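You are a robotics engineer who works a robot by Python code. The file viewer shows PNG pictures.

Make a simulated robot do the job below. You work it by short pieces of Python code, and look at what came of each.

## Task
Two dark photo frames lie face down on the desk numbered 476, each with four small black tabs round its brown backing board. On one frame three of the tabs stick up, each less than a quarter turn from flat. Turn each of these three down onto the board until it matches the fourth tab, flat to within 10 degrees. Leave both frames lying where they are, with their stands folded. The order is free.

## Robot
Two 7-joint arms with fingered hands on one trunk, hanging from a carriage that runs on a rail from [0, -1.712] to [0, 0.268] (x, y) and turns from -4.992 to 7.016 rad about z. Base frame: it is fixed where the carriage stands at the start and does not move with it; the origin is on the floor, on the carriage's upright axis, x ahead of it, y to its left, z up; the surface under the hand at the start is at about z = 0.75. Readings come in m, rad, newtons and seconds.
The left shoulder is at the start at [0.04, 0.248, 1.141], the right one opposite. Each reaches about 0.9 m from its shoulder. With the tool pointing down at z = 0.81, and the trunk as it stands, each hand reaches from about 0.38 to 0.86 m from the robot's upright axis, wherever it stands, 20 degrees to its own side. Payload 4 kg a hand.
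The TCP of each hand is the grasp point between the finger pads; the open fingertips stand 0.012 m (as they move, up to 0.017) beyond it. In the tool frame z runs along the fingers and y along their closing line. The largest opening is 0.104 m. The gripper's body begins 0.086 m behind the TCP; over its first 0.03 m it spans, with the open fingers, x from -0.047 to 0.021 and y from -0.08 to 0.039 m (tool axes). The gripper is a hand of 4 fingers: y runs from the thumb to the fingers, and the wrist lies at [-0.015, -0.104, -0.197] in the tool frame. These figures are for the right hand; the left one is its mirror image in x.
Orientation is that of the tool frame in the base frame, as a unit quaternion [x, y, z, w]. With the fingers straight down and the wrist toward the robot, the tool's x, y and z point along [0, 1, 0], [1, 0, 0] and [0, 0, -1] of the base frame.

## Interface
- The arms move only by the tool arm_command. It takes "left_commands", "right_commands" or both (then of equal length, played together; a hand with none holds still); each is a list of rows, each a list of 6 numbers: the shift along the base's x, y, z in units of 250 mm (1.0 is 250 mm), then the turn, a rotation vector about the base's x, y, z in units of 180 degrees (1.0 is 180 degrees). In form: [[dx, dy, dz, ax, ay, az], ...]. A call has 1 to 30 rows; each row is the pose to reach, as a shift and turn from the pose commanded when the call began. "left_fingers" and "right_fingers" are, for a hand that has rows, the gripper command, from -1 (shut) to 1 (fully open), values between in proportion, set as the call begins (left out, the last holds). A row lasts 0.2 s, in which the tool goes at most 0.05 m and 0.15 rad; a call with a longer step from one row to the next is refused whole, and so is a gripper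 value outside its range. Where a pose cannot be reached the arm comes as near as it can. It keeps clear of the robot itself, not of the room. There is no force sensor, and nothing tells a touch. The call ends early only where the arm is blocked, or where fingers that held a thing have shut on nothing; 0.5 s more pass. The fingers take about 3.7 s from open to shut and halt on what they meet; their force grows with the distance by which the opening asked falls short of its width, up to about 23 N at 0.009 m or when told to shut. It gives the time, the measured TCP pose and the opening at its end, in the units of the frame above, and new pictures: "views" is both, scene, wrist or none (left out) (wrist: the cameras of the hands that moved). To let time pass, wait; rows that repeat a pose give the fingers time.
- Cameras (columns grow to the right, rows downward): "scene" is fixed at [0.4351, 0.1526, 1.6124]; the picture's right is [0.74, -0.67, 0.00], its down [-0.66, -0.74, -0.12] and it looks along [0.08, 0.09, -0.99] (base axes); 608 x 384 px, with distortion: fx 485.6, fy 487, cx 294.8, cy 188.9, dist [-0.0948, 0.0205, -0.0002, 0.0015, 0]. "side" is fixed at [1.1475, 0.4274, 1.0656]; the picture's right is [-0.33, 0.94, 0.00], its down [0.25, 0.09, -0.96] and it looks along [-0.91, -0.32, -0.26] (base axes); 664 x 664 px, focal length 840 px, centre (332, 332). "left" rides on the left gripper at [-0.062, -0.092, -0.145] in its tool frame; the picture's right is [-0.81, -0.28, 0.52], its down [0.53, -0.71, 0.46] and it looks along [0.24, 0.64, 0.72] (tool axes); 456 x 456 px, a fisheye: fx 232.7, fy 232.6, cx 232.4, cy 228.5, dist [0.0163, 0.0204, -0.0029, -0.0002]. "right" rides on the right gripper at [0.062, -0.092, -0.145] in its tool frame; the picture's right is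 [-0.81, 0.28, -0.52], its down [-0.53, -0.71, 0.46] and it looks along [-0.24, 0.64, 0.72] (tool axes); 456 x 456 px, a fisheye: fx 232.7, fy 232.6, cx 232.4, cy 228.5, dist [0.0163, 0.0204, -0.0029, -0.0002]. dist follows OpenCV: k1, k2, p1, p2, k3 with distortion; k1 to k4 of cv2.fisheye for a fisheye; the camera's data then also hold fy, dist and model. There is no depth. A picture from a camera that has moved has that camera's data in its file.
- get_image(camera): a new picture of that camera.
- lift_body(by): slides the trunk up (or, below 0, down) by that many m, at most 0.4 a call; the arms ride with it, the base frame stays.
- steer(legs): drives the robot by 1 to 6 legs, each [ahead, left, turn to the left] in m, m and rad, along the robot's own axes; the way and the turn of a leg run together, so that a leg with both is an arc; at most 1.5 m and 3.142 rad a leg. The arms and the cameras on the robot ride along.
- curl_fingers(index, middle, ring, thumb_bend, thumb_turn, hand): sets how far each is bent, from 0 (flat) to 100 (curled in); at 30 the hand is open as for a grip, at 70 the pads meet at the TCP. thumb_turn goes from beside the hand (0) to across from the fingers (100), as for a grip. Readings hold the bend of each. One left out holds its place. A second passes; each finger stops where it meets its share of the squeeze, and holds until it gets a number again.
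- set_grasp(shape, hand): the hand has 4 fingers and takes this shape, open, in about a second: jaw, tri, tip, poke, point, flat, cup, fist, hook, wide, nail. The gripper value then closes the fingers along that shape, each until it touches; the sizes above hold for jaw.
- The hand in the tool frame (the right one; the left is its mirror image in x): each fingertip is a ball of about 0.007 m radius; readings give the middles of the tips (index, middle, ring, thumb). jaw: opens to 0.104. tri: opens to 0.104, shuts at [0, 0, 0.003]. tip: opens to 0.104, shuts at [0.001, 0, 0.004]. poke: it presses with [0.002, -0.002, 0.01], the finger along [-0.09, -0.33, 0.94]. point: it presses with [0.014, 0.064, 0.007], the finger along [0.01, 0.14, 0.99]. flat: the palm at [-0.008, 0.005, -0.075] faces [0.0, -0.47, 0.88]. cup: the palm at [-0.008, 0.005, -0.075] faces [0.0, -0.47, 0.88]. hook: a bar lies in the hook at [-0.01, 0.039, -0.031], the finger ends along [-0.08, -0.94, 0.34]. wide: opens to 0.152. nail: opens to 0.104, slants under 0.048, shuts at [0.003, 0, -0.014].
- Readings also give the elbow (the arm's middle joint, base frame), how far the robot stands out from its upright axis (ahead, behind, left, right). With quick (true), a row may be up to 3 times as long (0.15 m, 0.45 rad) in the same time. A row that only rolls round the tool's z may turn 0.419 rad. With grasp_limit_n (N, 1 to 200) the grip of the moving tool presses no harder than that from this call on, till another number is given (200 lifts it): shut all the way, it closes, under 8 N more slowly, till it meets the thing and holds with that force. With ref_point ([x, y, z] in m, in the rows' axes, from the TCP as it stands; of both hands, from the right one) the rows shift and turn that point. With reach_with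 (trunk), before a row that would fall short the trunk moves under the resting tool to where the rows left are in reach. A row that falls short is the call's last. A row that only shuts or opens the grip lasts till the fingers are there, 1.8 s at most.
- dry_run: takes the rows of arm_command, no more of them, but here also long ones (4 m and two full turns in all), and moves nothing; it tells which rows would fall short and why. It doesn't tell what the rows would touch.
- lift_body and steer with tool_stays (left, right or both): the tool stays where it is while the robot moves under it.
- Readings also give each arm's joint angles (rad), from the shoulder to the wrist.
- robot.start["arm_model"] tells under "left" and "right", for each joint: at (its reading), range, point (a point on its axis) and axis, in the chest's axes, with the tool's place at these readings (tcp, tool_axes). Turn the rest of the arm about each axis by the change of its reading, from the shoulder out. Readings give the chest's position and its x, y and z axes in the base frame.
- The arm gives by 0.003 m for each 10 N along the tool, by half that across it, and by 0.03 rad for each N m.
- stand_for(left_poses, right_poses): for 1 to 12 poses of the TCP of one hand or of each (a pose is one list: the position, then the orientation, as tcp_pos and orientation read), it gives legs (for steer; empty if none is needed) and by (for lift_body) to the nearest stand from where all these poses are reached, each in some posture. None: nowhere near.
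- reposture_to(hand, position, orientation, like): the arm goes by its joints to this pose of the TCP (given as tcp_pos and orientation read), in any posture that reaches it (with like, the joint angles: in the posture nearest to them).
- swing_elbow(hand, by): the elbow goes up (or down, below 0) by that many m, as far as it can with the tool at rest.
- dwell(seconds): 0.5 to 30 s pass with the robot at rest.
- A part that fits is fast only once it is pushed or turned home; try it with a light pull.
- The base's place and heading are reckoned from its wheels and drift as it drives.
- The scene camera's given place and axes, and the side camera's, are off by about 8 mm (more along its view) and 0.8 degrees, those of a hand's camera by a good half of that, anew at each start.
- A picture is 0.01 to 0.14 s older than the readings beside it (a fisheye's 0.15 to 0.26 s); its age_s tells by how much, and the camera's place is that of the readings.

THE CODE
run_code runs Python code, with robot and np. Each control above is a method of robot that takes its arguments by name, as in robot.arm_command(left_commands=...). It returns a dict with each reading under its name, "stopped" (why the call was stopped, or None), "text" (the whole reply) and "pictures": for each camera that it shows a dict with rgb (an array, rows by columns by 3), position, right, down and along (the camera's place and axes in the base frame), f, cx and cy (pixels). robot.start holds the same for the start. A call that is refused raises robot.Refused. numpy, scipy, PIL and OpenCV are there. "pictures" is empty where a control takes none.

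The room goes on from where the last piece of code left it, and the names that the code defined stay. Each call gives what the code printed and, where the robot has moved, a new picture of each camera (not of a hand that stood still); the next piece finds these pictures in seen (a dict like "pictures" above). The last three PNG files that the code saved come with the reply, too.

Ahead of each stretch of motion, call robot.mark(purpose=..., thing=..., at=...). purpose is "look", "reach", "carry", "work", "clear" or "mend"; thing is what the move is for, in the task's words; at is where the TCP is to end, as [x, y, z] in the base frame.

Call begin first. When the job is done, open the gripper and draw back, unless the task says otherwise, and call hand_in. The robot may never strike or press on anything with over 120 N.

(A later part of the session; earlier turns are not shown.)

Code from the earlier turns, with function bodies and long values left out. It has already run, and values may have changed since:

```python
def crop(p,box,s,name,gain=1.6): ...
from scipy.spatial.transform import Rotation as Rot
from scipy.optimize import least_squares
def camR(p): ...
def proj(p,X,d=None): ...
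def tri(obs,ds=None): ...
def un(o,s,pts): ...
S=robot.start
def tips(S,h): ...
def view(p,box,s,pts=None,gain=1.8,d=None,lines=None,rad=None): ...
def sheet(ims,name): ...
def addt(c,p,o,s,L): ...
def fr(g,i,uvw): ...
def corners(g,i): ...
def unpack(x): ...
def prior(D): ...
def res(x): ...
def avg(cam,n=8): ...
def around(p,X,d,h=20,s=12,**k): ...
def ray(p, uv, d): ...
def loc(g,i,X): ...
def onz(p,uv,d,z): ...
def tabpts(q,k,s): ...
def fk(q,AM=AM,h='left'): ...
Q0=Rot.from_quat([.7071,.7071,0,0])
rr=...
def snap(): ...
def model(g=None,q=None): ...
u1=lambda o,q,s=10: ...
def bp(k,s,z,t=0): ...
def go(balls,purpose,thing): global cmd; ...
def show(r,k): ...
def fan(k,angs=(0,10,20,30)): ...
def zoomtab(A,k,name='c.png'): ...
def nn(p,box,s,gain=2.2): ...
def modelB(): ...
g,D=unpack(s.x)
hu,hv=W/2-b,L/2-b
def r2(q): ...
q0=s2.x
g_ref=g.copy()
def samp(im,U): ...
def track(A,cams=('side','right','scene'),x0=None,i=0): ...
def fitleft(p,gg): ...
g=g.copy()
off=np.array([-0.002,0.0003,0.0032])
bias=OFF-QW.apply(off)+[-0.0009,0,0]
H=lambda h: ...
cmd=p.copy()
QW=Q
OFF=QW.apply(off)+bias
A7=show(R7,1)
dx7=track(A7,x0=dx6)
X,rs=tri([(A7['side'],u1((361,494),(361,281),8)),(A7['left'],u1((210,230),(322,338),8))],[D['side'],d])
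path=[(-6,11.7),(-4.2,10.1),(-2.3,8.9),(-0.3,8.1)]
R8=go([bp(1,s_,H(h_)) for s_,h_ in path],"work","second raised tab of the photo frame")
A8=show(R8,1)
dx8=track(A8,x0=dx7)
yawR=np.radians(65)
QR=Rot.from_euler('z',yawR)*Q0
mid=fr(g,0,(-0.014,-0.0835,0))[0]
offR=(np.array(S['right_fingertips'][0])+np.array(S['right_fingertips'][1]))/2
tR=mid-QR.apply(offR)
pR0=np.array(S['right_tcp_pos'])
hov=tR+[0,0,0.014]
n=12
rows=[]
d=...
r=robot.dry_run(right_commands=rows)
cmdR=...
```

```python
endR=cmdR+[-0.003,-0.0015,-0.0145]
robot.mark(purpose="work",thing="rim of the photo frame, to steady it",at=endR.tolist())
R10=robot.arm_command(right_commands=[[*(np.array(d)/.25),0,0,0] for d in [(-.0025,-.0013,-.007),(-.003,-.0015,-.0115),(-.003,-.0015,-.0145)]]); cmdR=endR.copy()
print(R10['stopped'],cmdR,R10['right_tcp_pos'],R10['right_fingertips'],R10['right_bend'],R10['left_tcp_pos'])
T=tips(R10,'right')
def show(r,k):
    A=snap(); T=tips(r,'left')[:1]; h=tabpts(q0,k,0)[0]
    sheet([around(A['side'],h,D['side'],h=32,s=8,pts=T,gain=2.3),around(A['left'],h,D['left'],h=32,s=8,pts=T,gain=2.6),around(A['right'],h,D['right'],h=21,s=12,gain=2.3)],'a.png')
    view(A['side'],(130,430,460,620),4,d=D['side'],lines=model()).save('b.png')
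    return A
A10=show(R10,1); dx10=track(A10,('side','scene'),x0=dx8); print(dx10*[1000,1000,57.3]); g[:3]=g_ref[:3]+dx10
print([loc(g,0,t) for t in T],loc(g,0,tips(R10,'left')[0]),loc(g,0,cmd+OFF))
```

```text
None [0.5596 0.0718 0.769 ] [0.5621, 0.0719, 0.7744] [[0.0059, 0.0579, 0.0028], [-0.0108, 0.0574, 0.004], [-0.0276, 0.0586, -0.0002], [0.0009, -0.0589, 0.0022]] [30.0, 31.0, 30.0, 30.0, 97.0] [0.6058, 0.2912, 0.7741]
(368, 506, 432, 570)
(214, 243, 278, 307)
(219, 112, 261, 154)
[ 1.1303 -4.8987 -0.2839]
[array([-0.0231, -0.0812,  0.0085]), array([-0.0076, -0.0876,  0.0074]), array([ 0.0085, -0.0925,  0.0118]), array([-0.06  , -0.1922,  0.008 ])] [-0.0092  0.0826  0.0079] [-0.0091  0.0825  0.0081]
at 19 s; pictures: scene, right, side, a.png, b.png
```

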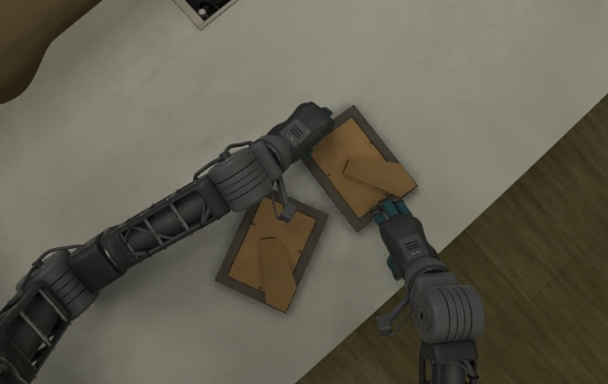

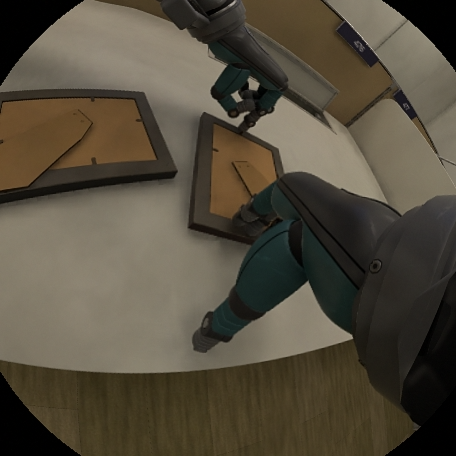

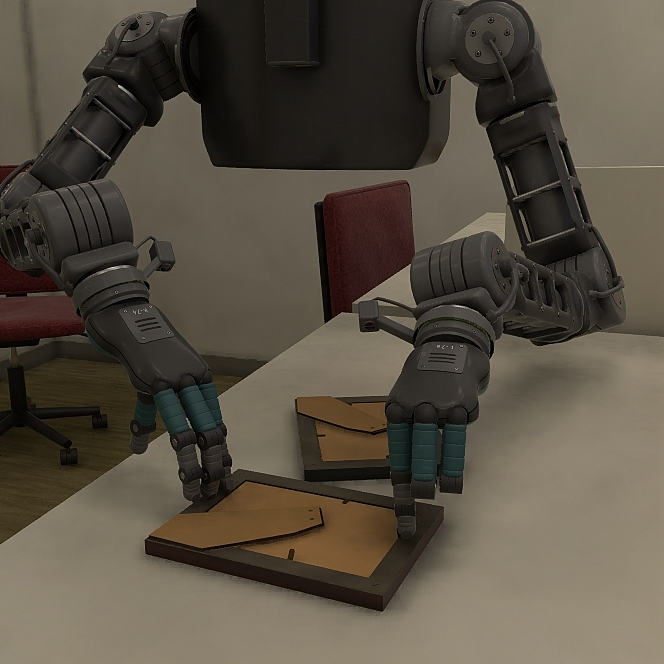

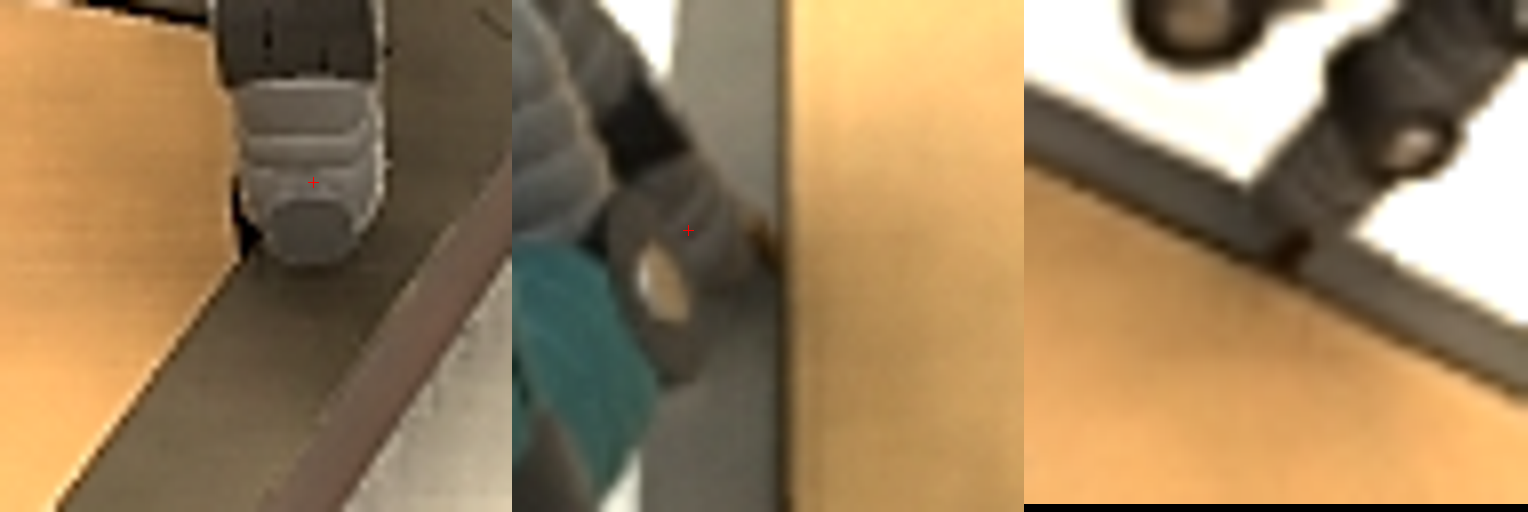

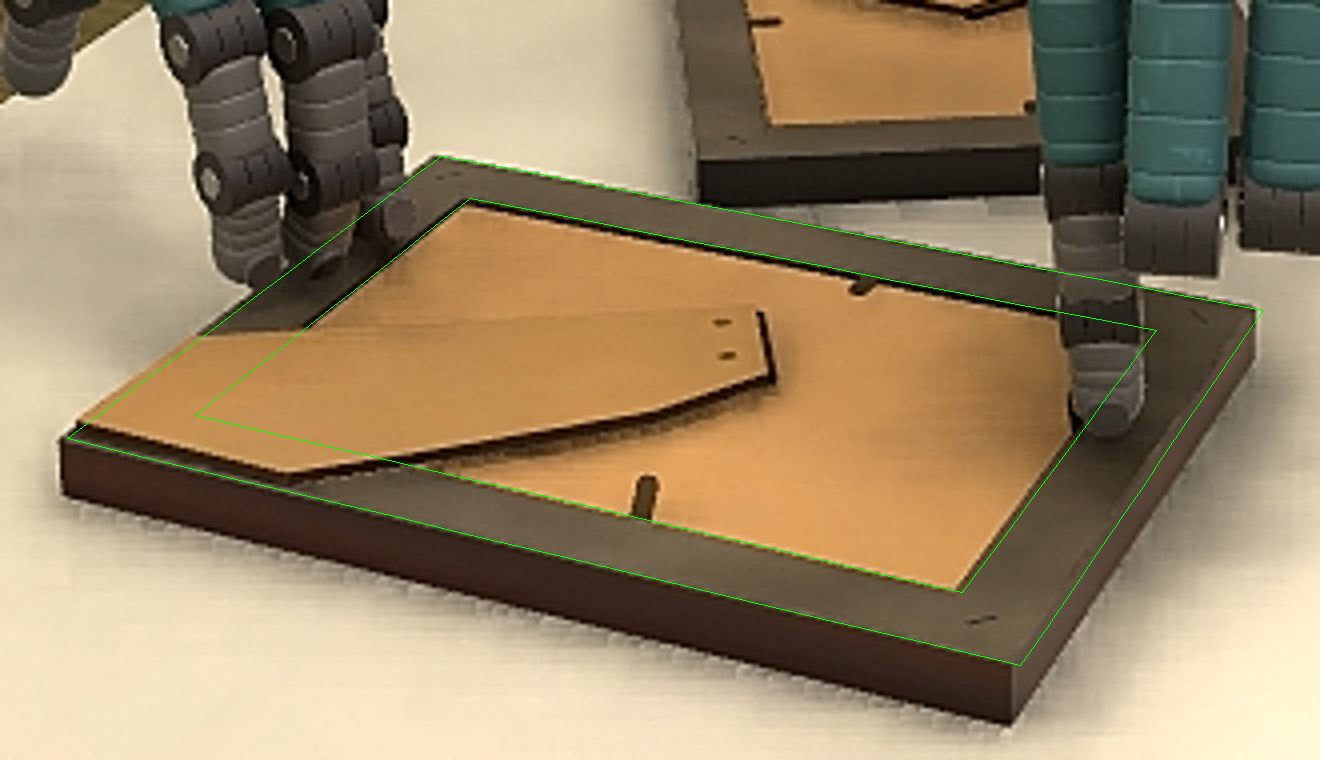

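```python
path=[(-4.2,8.8),(-2,9.3),(0.3,9.2),(2.4,8.5)]
R11=go([bp(1,s_,H(h_)) for s_,h_ in path],"work","second raised tab of the photo frame"); A11=show(R11,1)
dx11=track(A11,('side','scene'),x0=dx10); print(dx11*[1000,1000,57.3]); g[:3]=g_ref[:3]+dx11; print(loc(g,0,tips(R11,'left')[0]),R11['right_tcp_pos'])
```

```text
stopped None t 19.8
cmd [0.6046 0.2814 0.7753] tcp [0.6059, 0.2839, 0.7751] [0.665, 0.726, 0.128, 0.117] bend [71.0, 93.0, 95.0, 100.0, 100.0] tip [-0.002, 0.0014, 0.0026]
ball [0.6083 0.2821 0.7731] aim [0.607  0.2805 0.7721] elbow [0.1071, 0.3604, 0.8416]
(366, 505, 430, 569)
(207, 247, 271, 311)
(218, 113, 260, 155)
[ 1.1562 -4.8697 -0.3062]
[-0.0077  0.0755  0.0095] [0.5619, 0.0717, 0.7731]
at 21 s; pictures: scene, left, side, a.png, b.png
```

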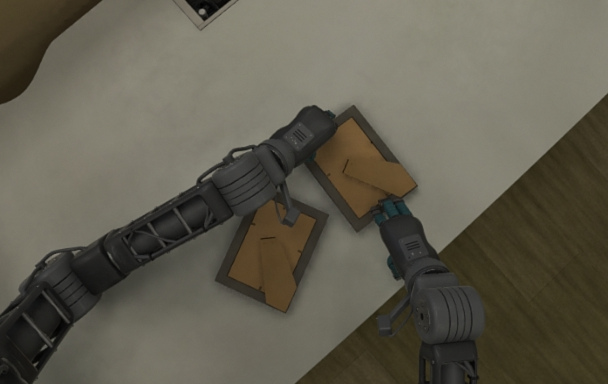

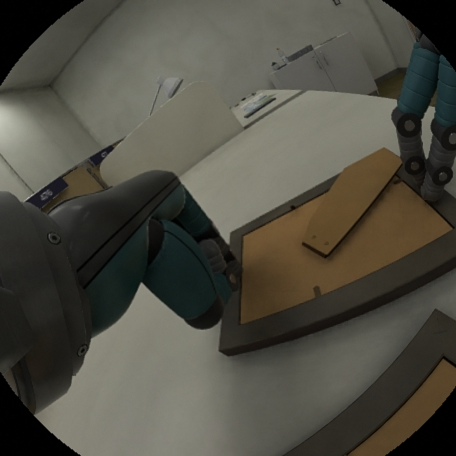

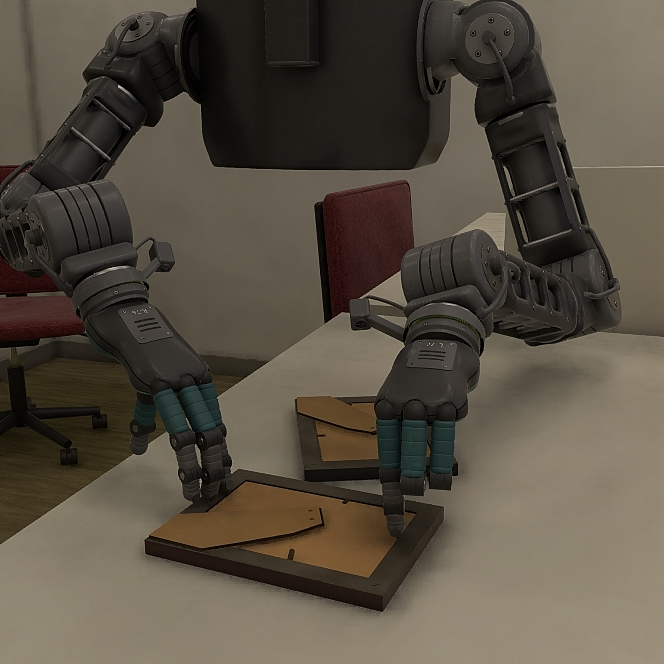

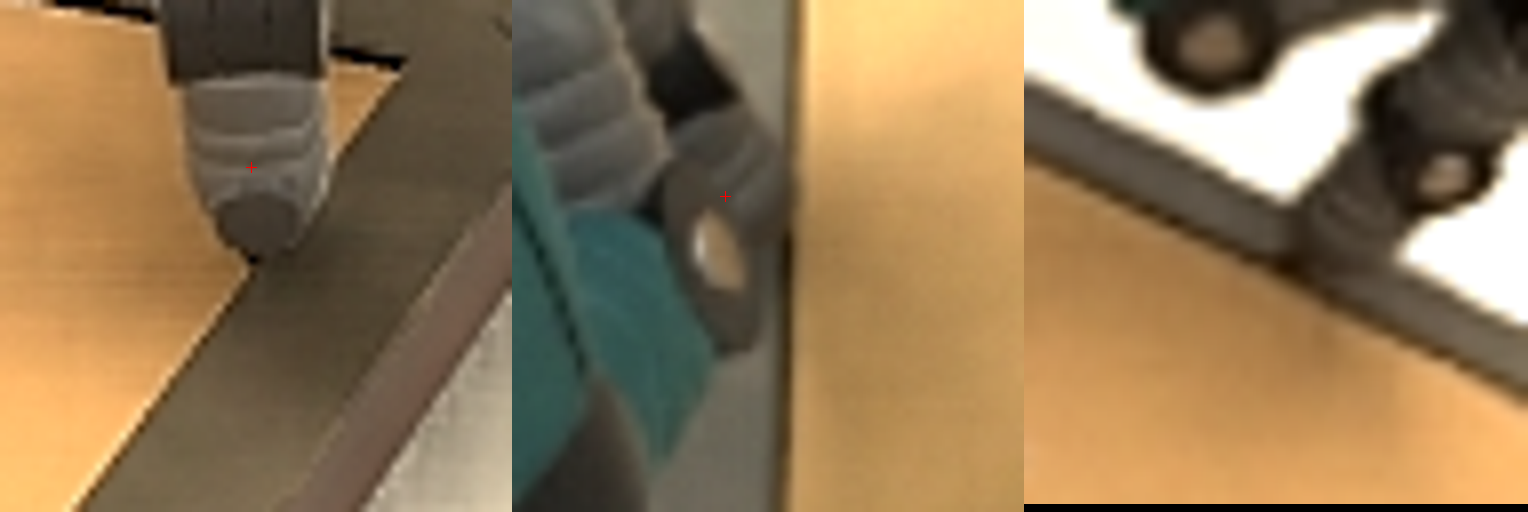

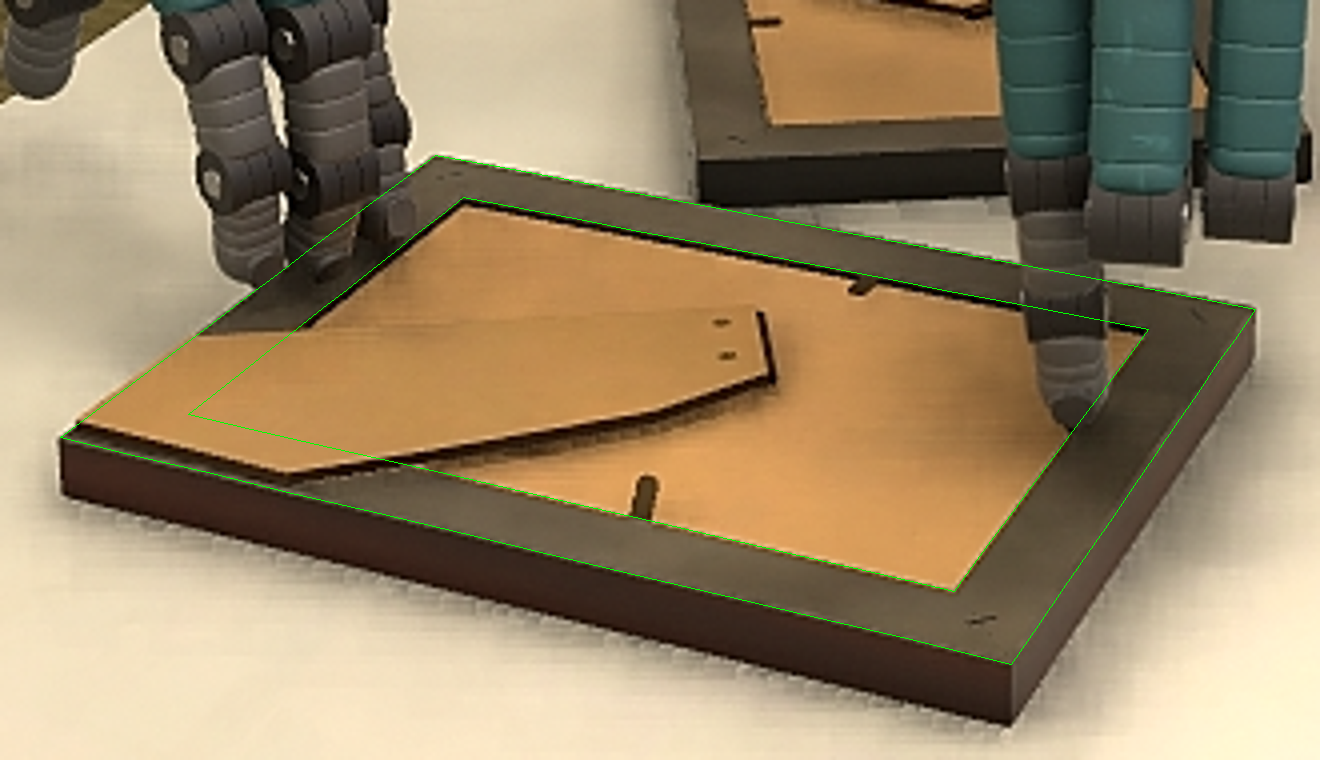

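```python
Ar=avg('right',10)
sheet([view(A10['right'],(226,118,254,146),18,gain=3),view(Ar,(226,118,254,146),18,gain=3),view(Ar,(226,118,254,146),18,fan(1,(0,20,40,60,85)),d=D['right'],gain=3,lines=model())],'a.png')
sheet([view(A11['side'],(380,515,415,550),14,gain=3),view(A11['side'],(380,515,415,550),14,fan(1,(0,20,40,60,85)),d=D['side'],gain=3),view(A11['left'],(220,255,255,290),14,gain=3)],'b.png')
for A,o,q,ol,ql in [(A10,(368,506),(311,176),(214,243),(690-512,240)),(A11,(366,505),(258,170),(207,247),(738-512,200))]:
    d=fitleft(A['left'],g); X,rs=tri([(A['side'],u1(o,q,8)),(A['left'],u1(ol,ql,8))],[D['side'],d]); print('seen',loc(g,0,X),rs)
```

```text
109 0.19242772576248493 [ 0.0022 -0.002   0.0004  0.0007  0.0055 -0.0064] cam shift [ 0.0014 -0.0026 -0.0001]
seen [-0.0092  0.0817  0.0083] [-0.7975  0.1688 -0.7634  0.4574]
105 0.14767004544939763 [-0.001  -0.0013 -0.0003  0.0061  0.0018 -0.0055] cam shift [0.0004 0.0001 0.0016]
seen [-0.0077  0.0761  0.0093] [-0.104   0.0212 -0.0997  0.0609]
at 21 s; pictures: a.png, b.png
```

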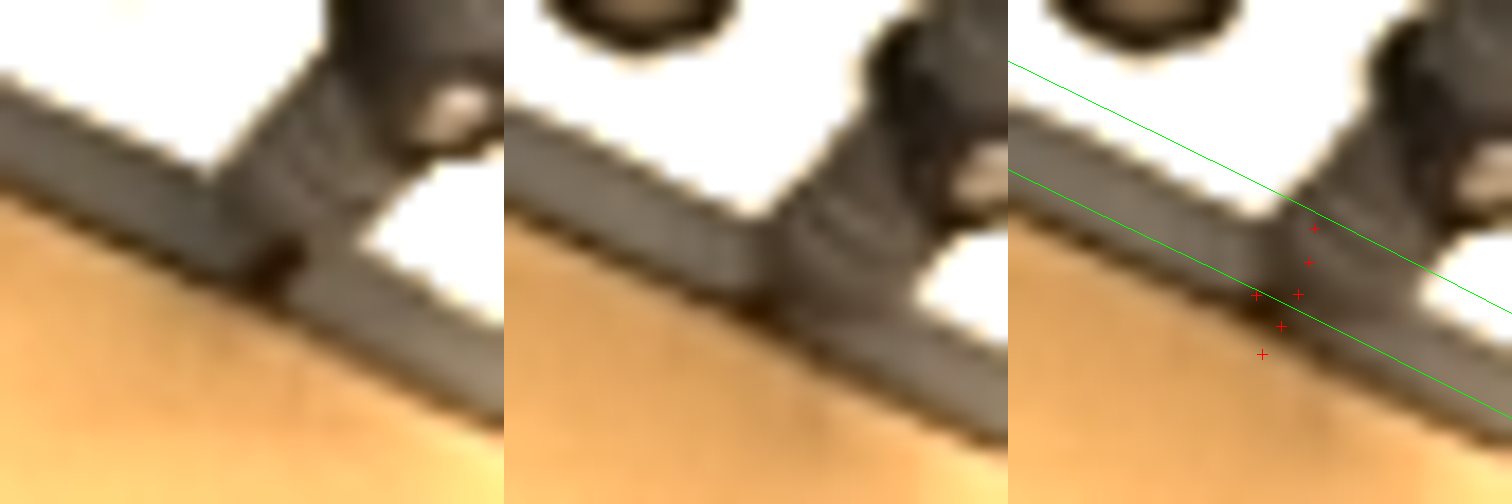

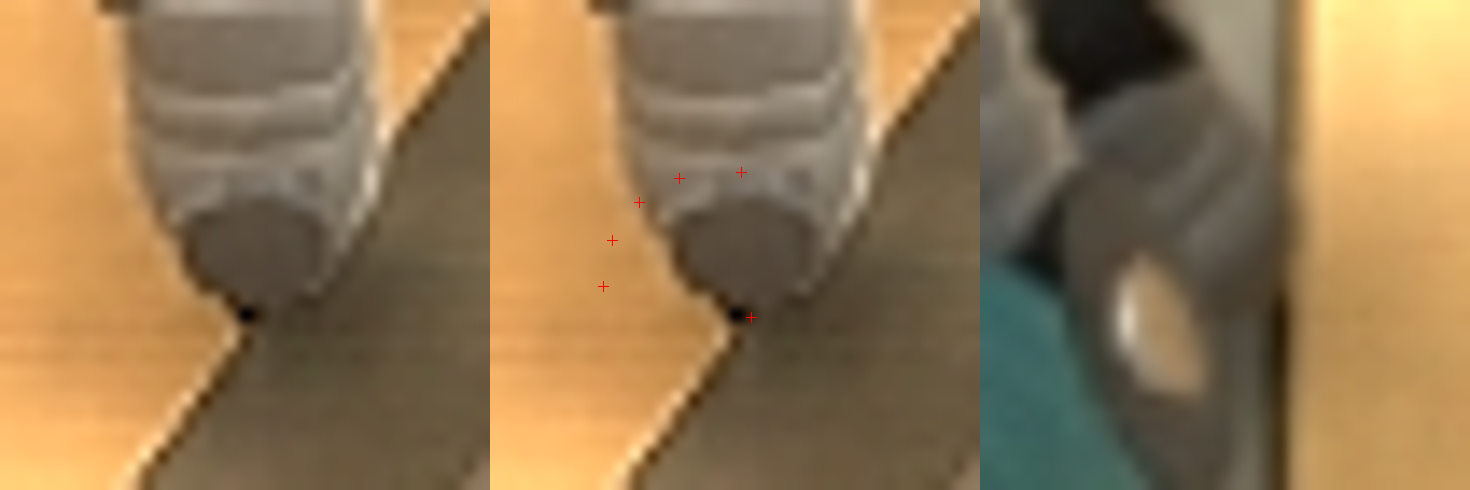

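```python
path=[(4.5,7.2,-.5),(6.1,5.5,-.8),(6.7,3.9,-.8),(6.7,2.8,-.8)]
R12=go([bp(1,s_,H(h_),t_) for s_,h_,t_ in path],"work","second raised tab of the photo frame"); A12=show(R12,1)
print(loc(g,0,tips(R12,'left')[0]),R12['right_tcp_pos'])
```

```text
stopped None t 21.9
cmd [0.6035 0.2772 0.7696] tcp [0.6067, 0.2789, 0.7714] [0.666, 0.725, 0.129, 0.121] bend [74.0, 93.0, 95.0, 100.0, 100.0] tip [-0.0039, -0.0069, 0.0005]
ball [0.6008 0.2745 0.7685] aim [0.6059 0.2763 0.7664] elbow [0.1041, 0.3567, 0.8395]
(366, 505, 430, 569)
(199, 247, 263, 311)
(219, 113, 261, 155)
[-0.0146  0.0674  0.0049] [0.5639, 0.0726, 0.7732]
at 23 s; pictures: scene, left, side, a.png, b.png
```

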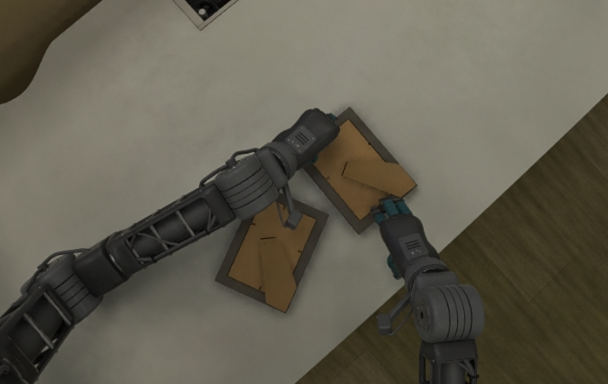

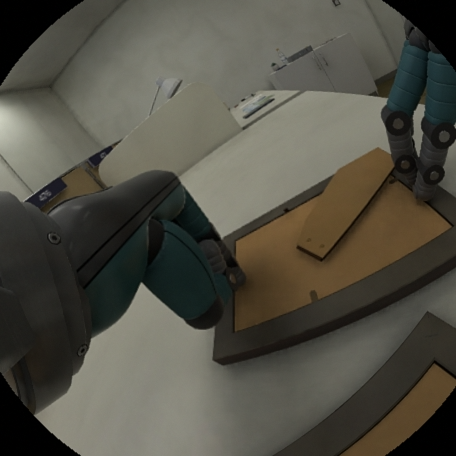

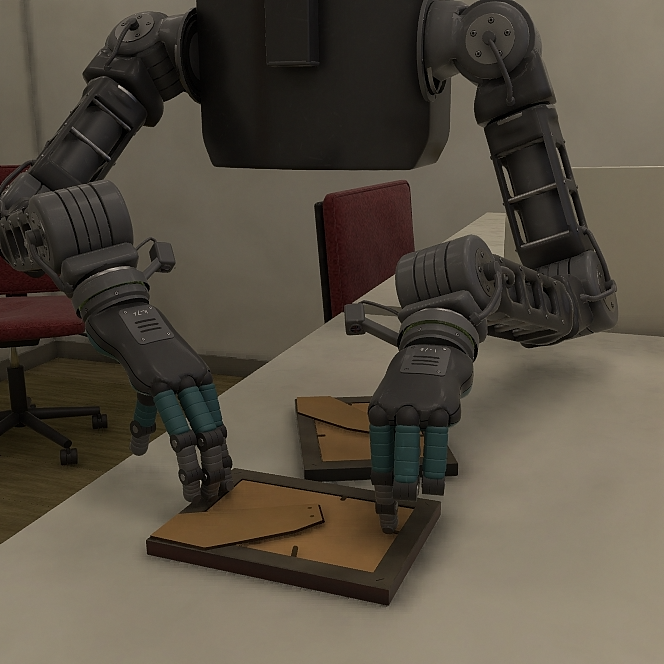

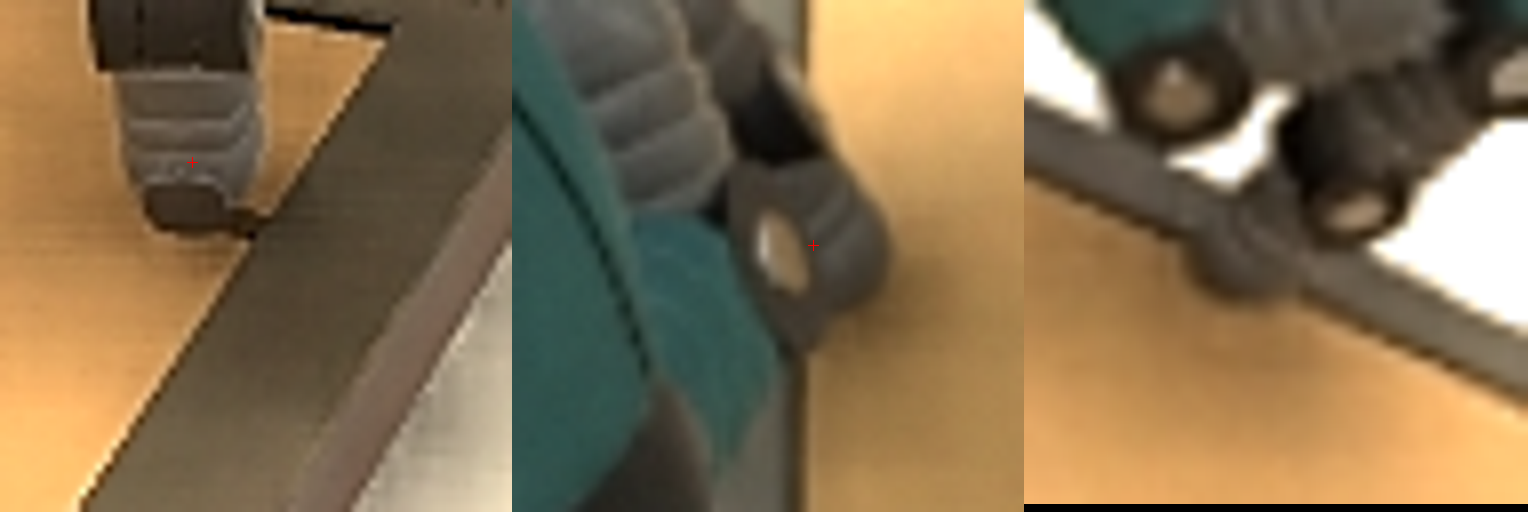

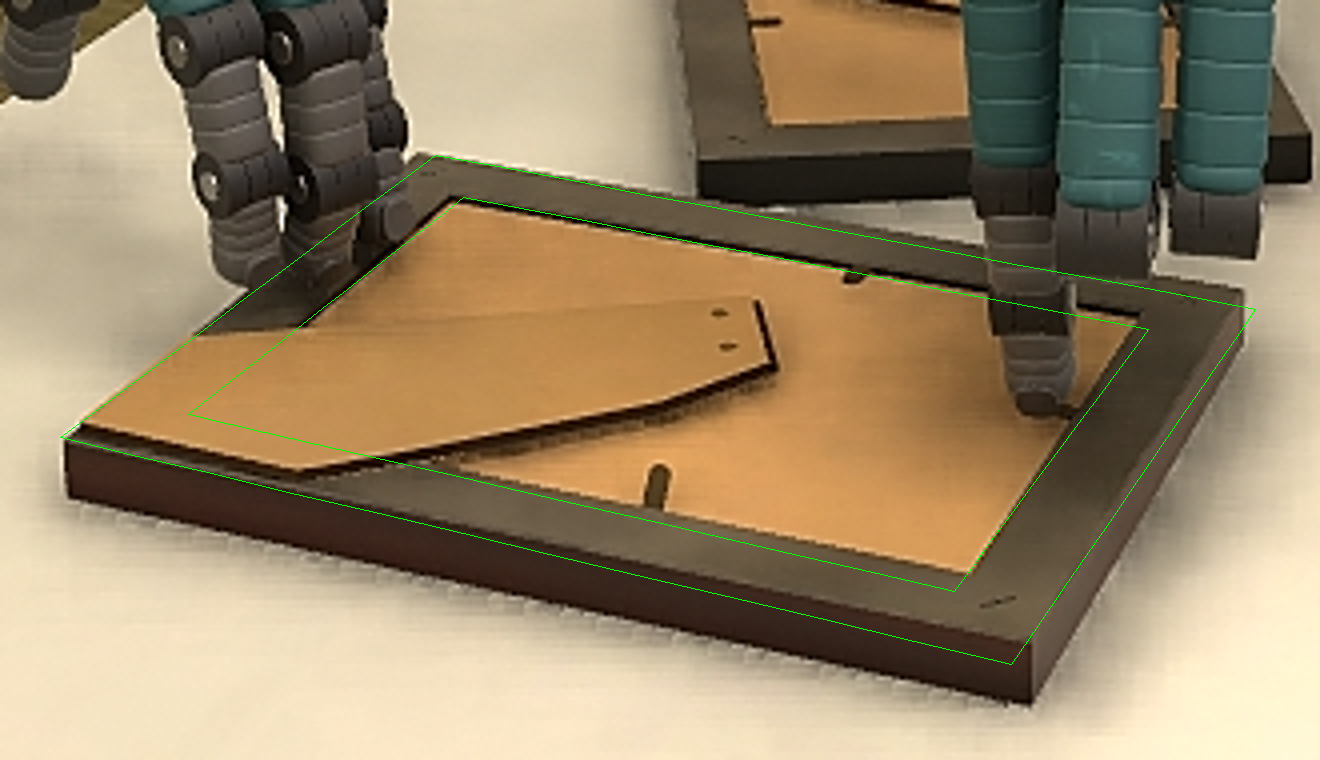

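```python
dx12=track(A12,('side','scene'),x0=dx11+[-.003,0,.035]); print(dx12*[1000,1000,57.3]); g[:3]=g_ref[:3]+dx12; print(loc(g,0,tips(R12,'left')[0]))
b0=cmd+OFF
R13=go([b0+[0,0,.003],b0+[0,0,.009],b0+[.003,-.002,.018],b0+[.010,-.007,.024]],"reach","third raised tab of the photo frame")
A13=snap(); dx13=track(A13,('side','scene'),x0=dx12); print(dx13*[1000,1000,57.3]); g[:3]=g_ref[:3]+dx13
A13=show(R13,1); zoomtab(A13,1)
```

```text
[-2.2356 -5.9156  1.824 ]
[-0.0087  0.069   0.0049]
stopped None t 24.8
cmd [0.6135 0.2702 0.7936] tcp [0.6142, 0.2707, 0.7907] [0.666, 0.725, 0.128, 0.118] bend [71.0, 93.0, 95.0, 100.0, 100.0] tip [-0.0036, -0.0009, 0.0028]
ball [0.6146 0.2671 0.7878] aim [0.6159 0.2693 0.7904] elbow [0.1213, 0.3525, 0.8449]
[-4.1686 -5.5852  2.7914]
(368, 499, 432, 563)
(210, 278, 274, 342)
(213, 111, 255, 153)
(386, 517, 414, 545)
(228, 296, 256, 324)
(220, 118, 248, 146)
(308, 126, 336, 154)
at 25 s; pictures: scene, left, side, a.png, b.png, c.png
```

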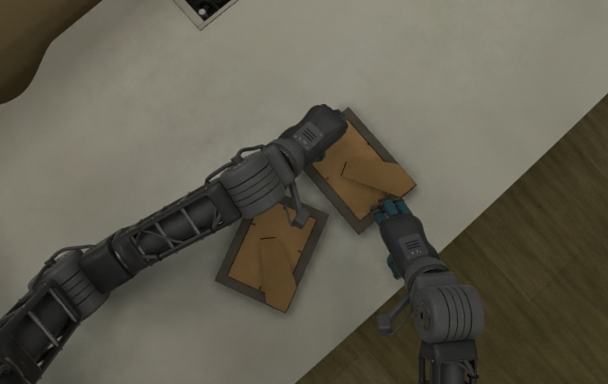

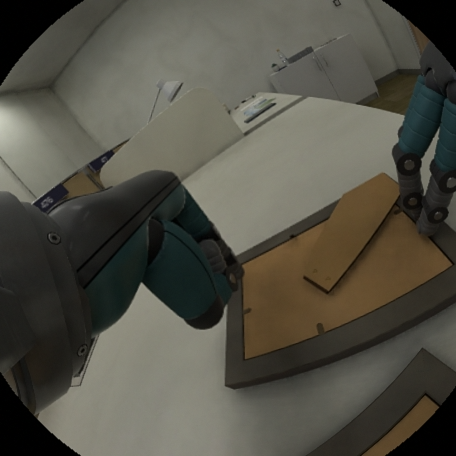

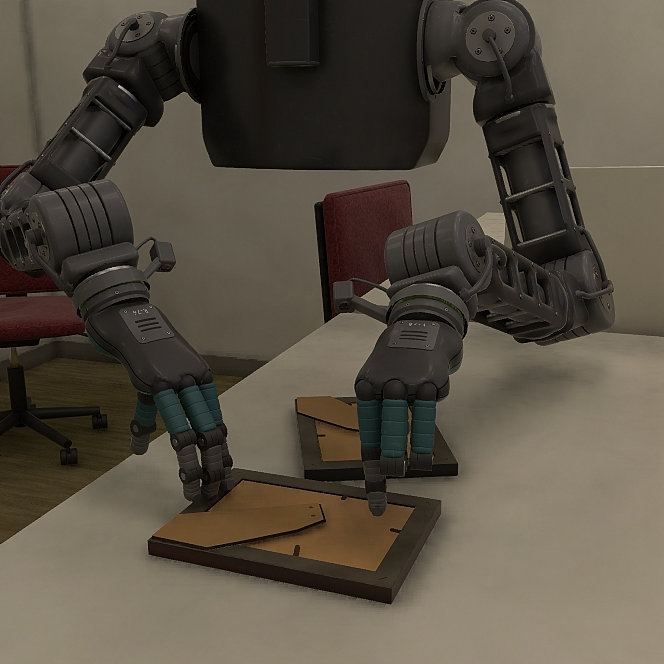

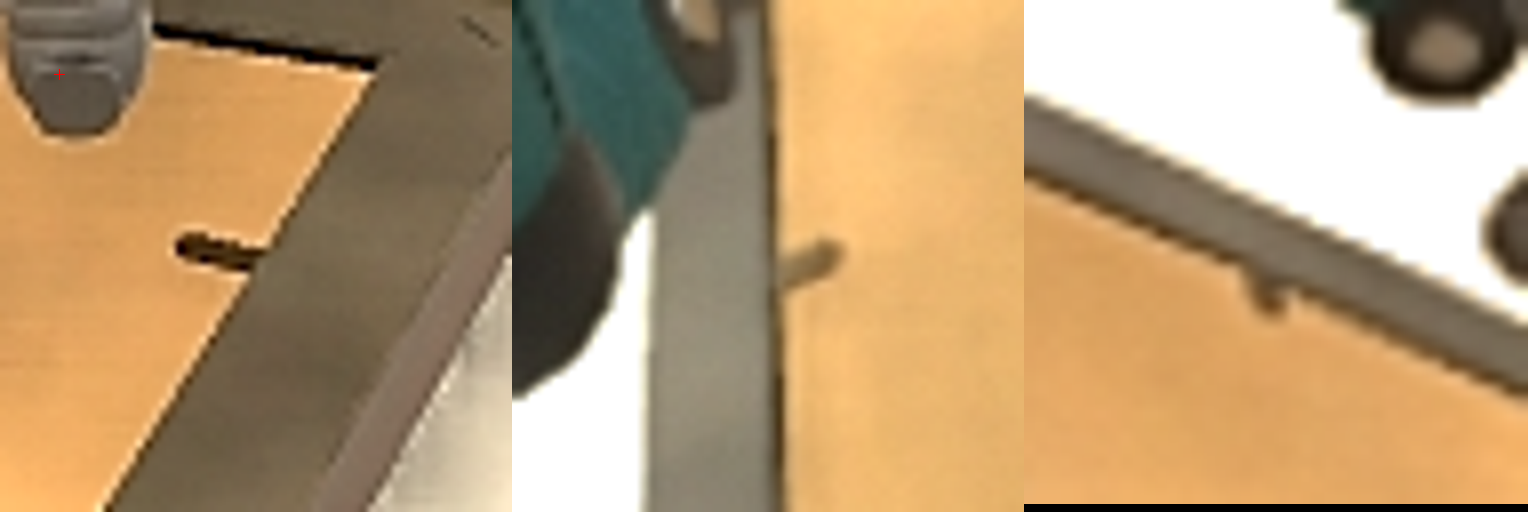

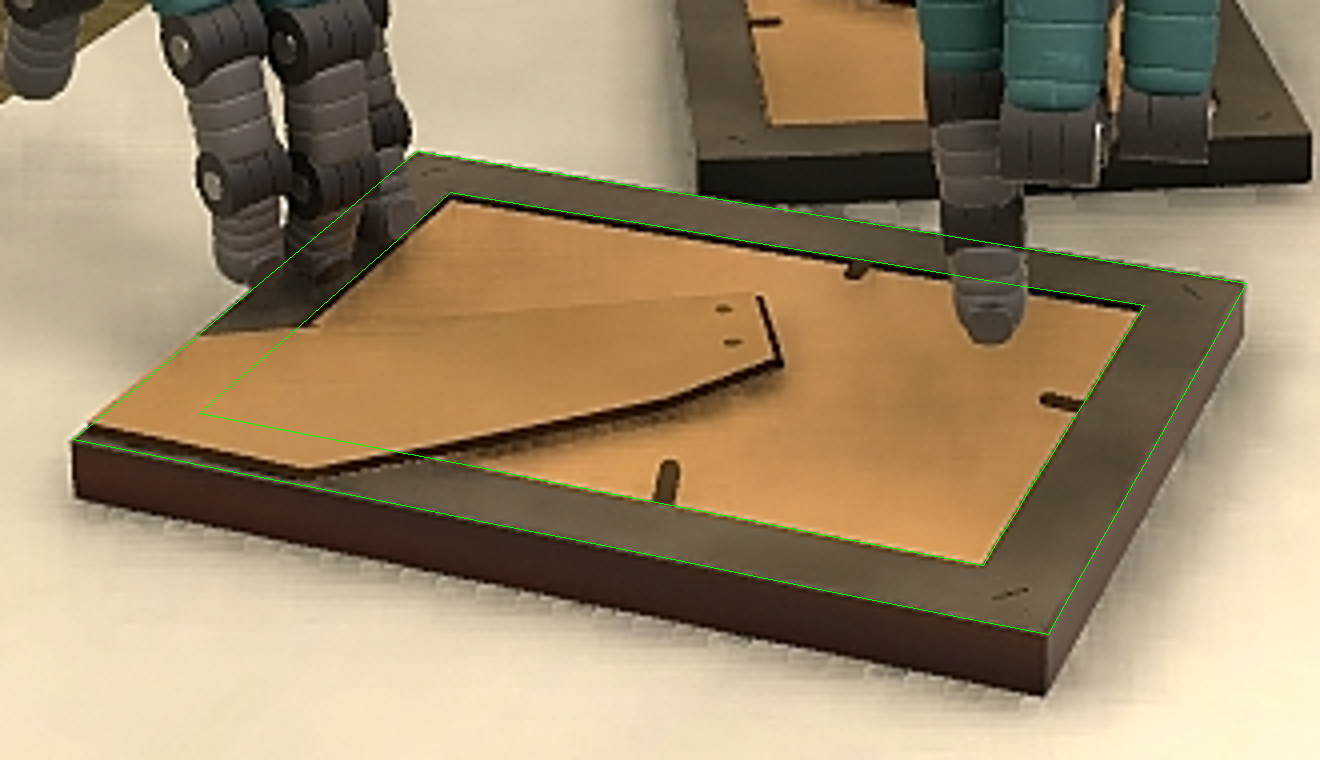

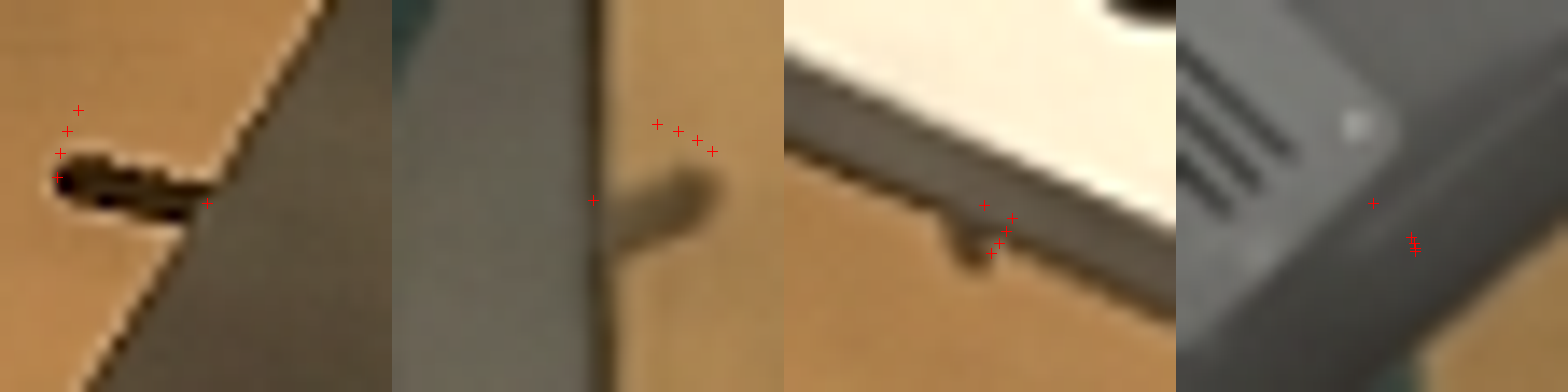

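```python
Qn=Rot.from_euler('z',-88,degrees=True)*Rot.from_euler('y',-13,degrees=True)*Q0
rv=(Qn*QW.inv()).as_rotvec(); b0=cmd+OFF; b1=bp(2,-1.0,H(16.5))
w=np.array([.5,1,1,1,1,1,1,1,1,1,1,.7,.25]); f=np.cumsum(w)/w.sum(); print(np.linalg.norm(rv)/w.sum())
rows=[]
for a in f:
    b_=b0+a*(b1-b0); b_[2]+=0.008*np.sin(np.pi*a); Q=Rot.from_rotvec(rv*a)*QW; p=b_-Q.apply(off)-bias
    rows.append([*((p-cmd)/.25),*(rv*a/np.pi)])
r=robot.dry_run(left_commands=rows); print(r['text'])
q=np.array(R13['left_joint angles'])
for row in rows:
    pt=cmd+np.array(row[:3])*.25; Rt=Rot.from_rotvec(np.array(row[3:])*np.pi)*QW; qq=q.copy(); q=least_squares(rr,q).x; ez=fk(q)[2][3]; print(q.round(2),ez.round(3))
```

```text
0.1420692802226185
every row is in reach
left fingertips at the last pose, as now bent (base frame): [[0.657, 0.224, 0.78], [0.668, 0.238, 0.827], [0.684, 0.243, 0.834], [0.654, 0.235, 0.822]]
[ 0.17  0.39 -0.19  1.86  0.13 -0.98  0.36] [0.122 0.367 0.848]
[ 0.2   0.47 -0.21  1.82  0.32 -0.93  0.22] [0.129 0.39  0.861]
[ 0.25  0.54 -0.24  1.78  0.53 -0.89  0.07] [0.139 0.409 0.875]
[ 0.3   0.59 -0.28  1.72  0.74 -0.87 -0.12] [0.15  0.422 0.887]
[ 0.36  0.61 -0.3   1.64  0.94 -0.88 -0.33] [0.164 0.426 0.897]
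[ 0.42  0.6  -0.32  1.55  1.11 -0.94 -0.55] [0.179 0.424 0.904]
[ 0.49  0.58 -0.33  1.45  1.24 -1.02 -0.75] [0.198 0.418 0.911]
[ 0.57  0.55 -0.34  1.33  1.33 -1.12 -0.93] [0.218 0.409 0.919]
[ 0.66  0.51 -0.37  1.19  1.4  -1.23 -1.1 ] [0.241 0.397 0.93 ]
[ 0.76  0.46 -0.4   1.03  1.44 -1.34 -1.26] [0.265 0.382 0.945]
[ 0.87  0.4  -0.43  0.83  1.45 -1.44 -1.43] [0.291 0.364 0.967]
[ 0.97  0.35 -0.46  0.65  1.45 -1.51 -1.56] [0.312 0.347 0.988]
[ 1.01  0.33 -0.48  0.57  1.44 -1.53 -1.62] [0.32  0.339 0.999]
at 25 s; pictures: scene, side
```

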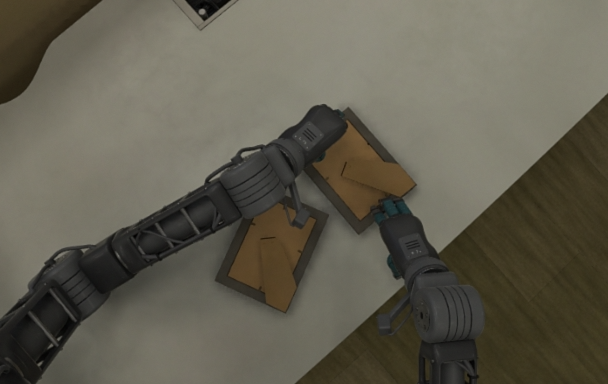

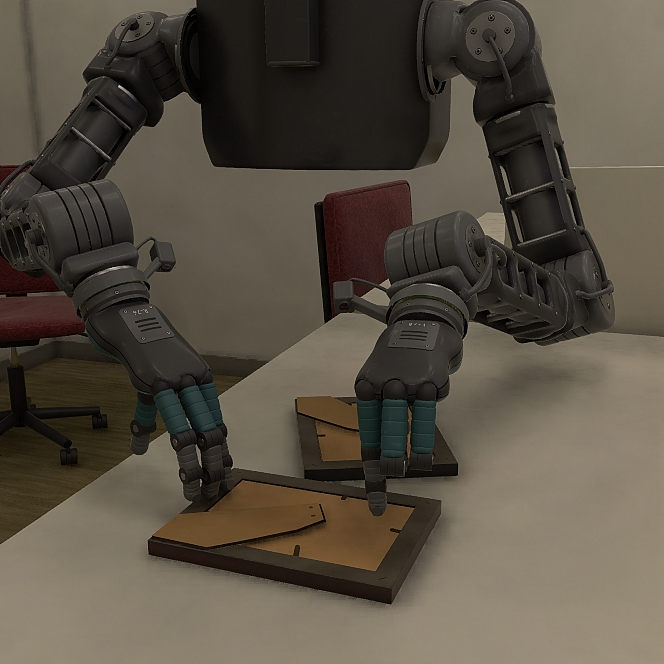

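```python
Qn=Rot.from_euler('z',-82,degrees=True)*Rot.from_euler('y',-13,degrees=True)*Q0
rv=(Qn*QW.inv()).as_rotvec(); rows=[]
for a in f:
    b_=b0+a*(b1-b0); b_[2]+=0.008*np.sin(np.pi*a); Q=Rot.from_rotvec(rv*a)*QW; p=b_-Q.apply(off)-bias
    rows.append([*((p-cmd)/.25),*(rv*a/np.pi)])
robot.mark(purpose="reach",thing="third raised tab of the photo frame",at=p.tolist())
R14=robot.arm_command(left_commands=rows); cmd=p.copy(); QW=Q; OFF=QW.apply(off)+bias
print(R14['stopped'],R14['left_tcp_pos'],cmd,R14['left_elbow'],R14['left_fingertips'][0],R14['right_tcp_pos'])
A14=snap(); dx14=track(A14,('side','scene'),x0=dx13); print(dx14*[1000,1000,57.3]); g[:3]=g_ref[:3]+dx14
print('read',loc(g,0,tips(R14,'left')[0]),'aim',loc(g,0,b1))
A14=show(R14,2)
```

```text
None [0.6597, 0.2227, 0.7815] [0.6588 0.2223 0.7834] [0.3021, 0.3594, 0.9835] [-0.0028, 0.0001, 0.0026] [0.5625, 0.0718, 0.7725]
[-4.9362 -5.0956  3.2165]
read [0.0526 0.0163 0.0153] aim [0.0534 0.0167 0.0165]
(265, 524, 329, 588)
(216, 249, 280, 313)
(253, 153, 295, 195)
at 28 s; pictures: scene, left, side, a.png, b.png
```

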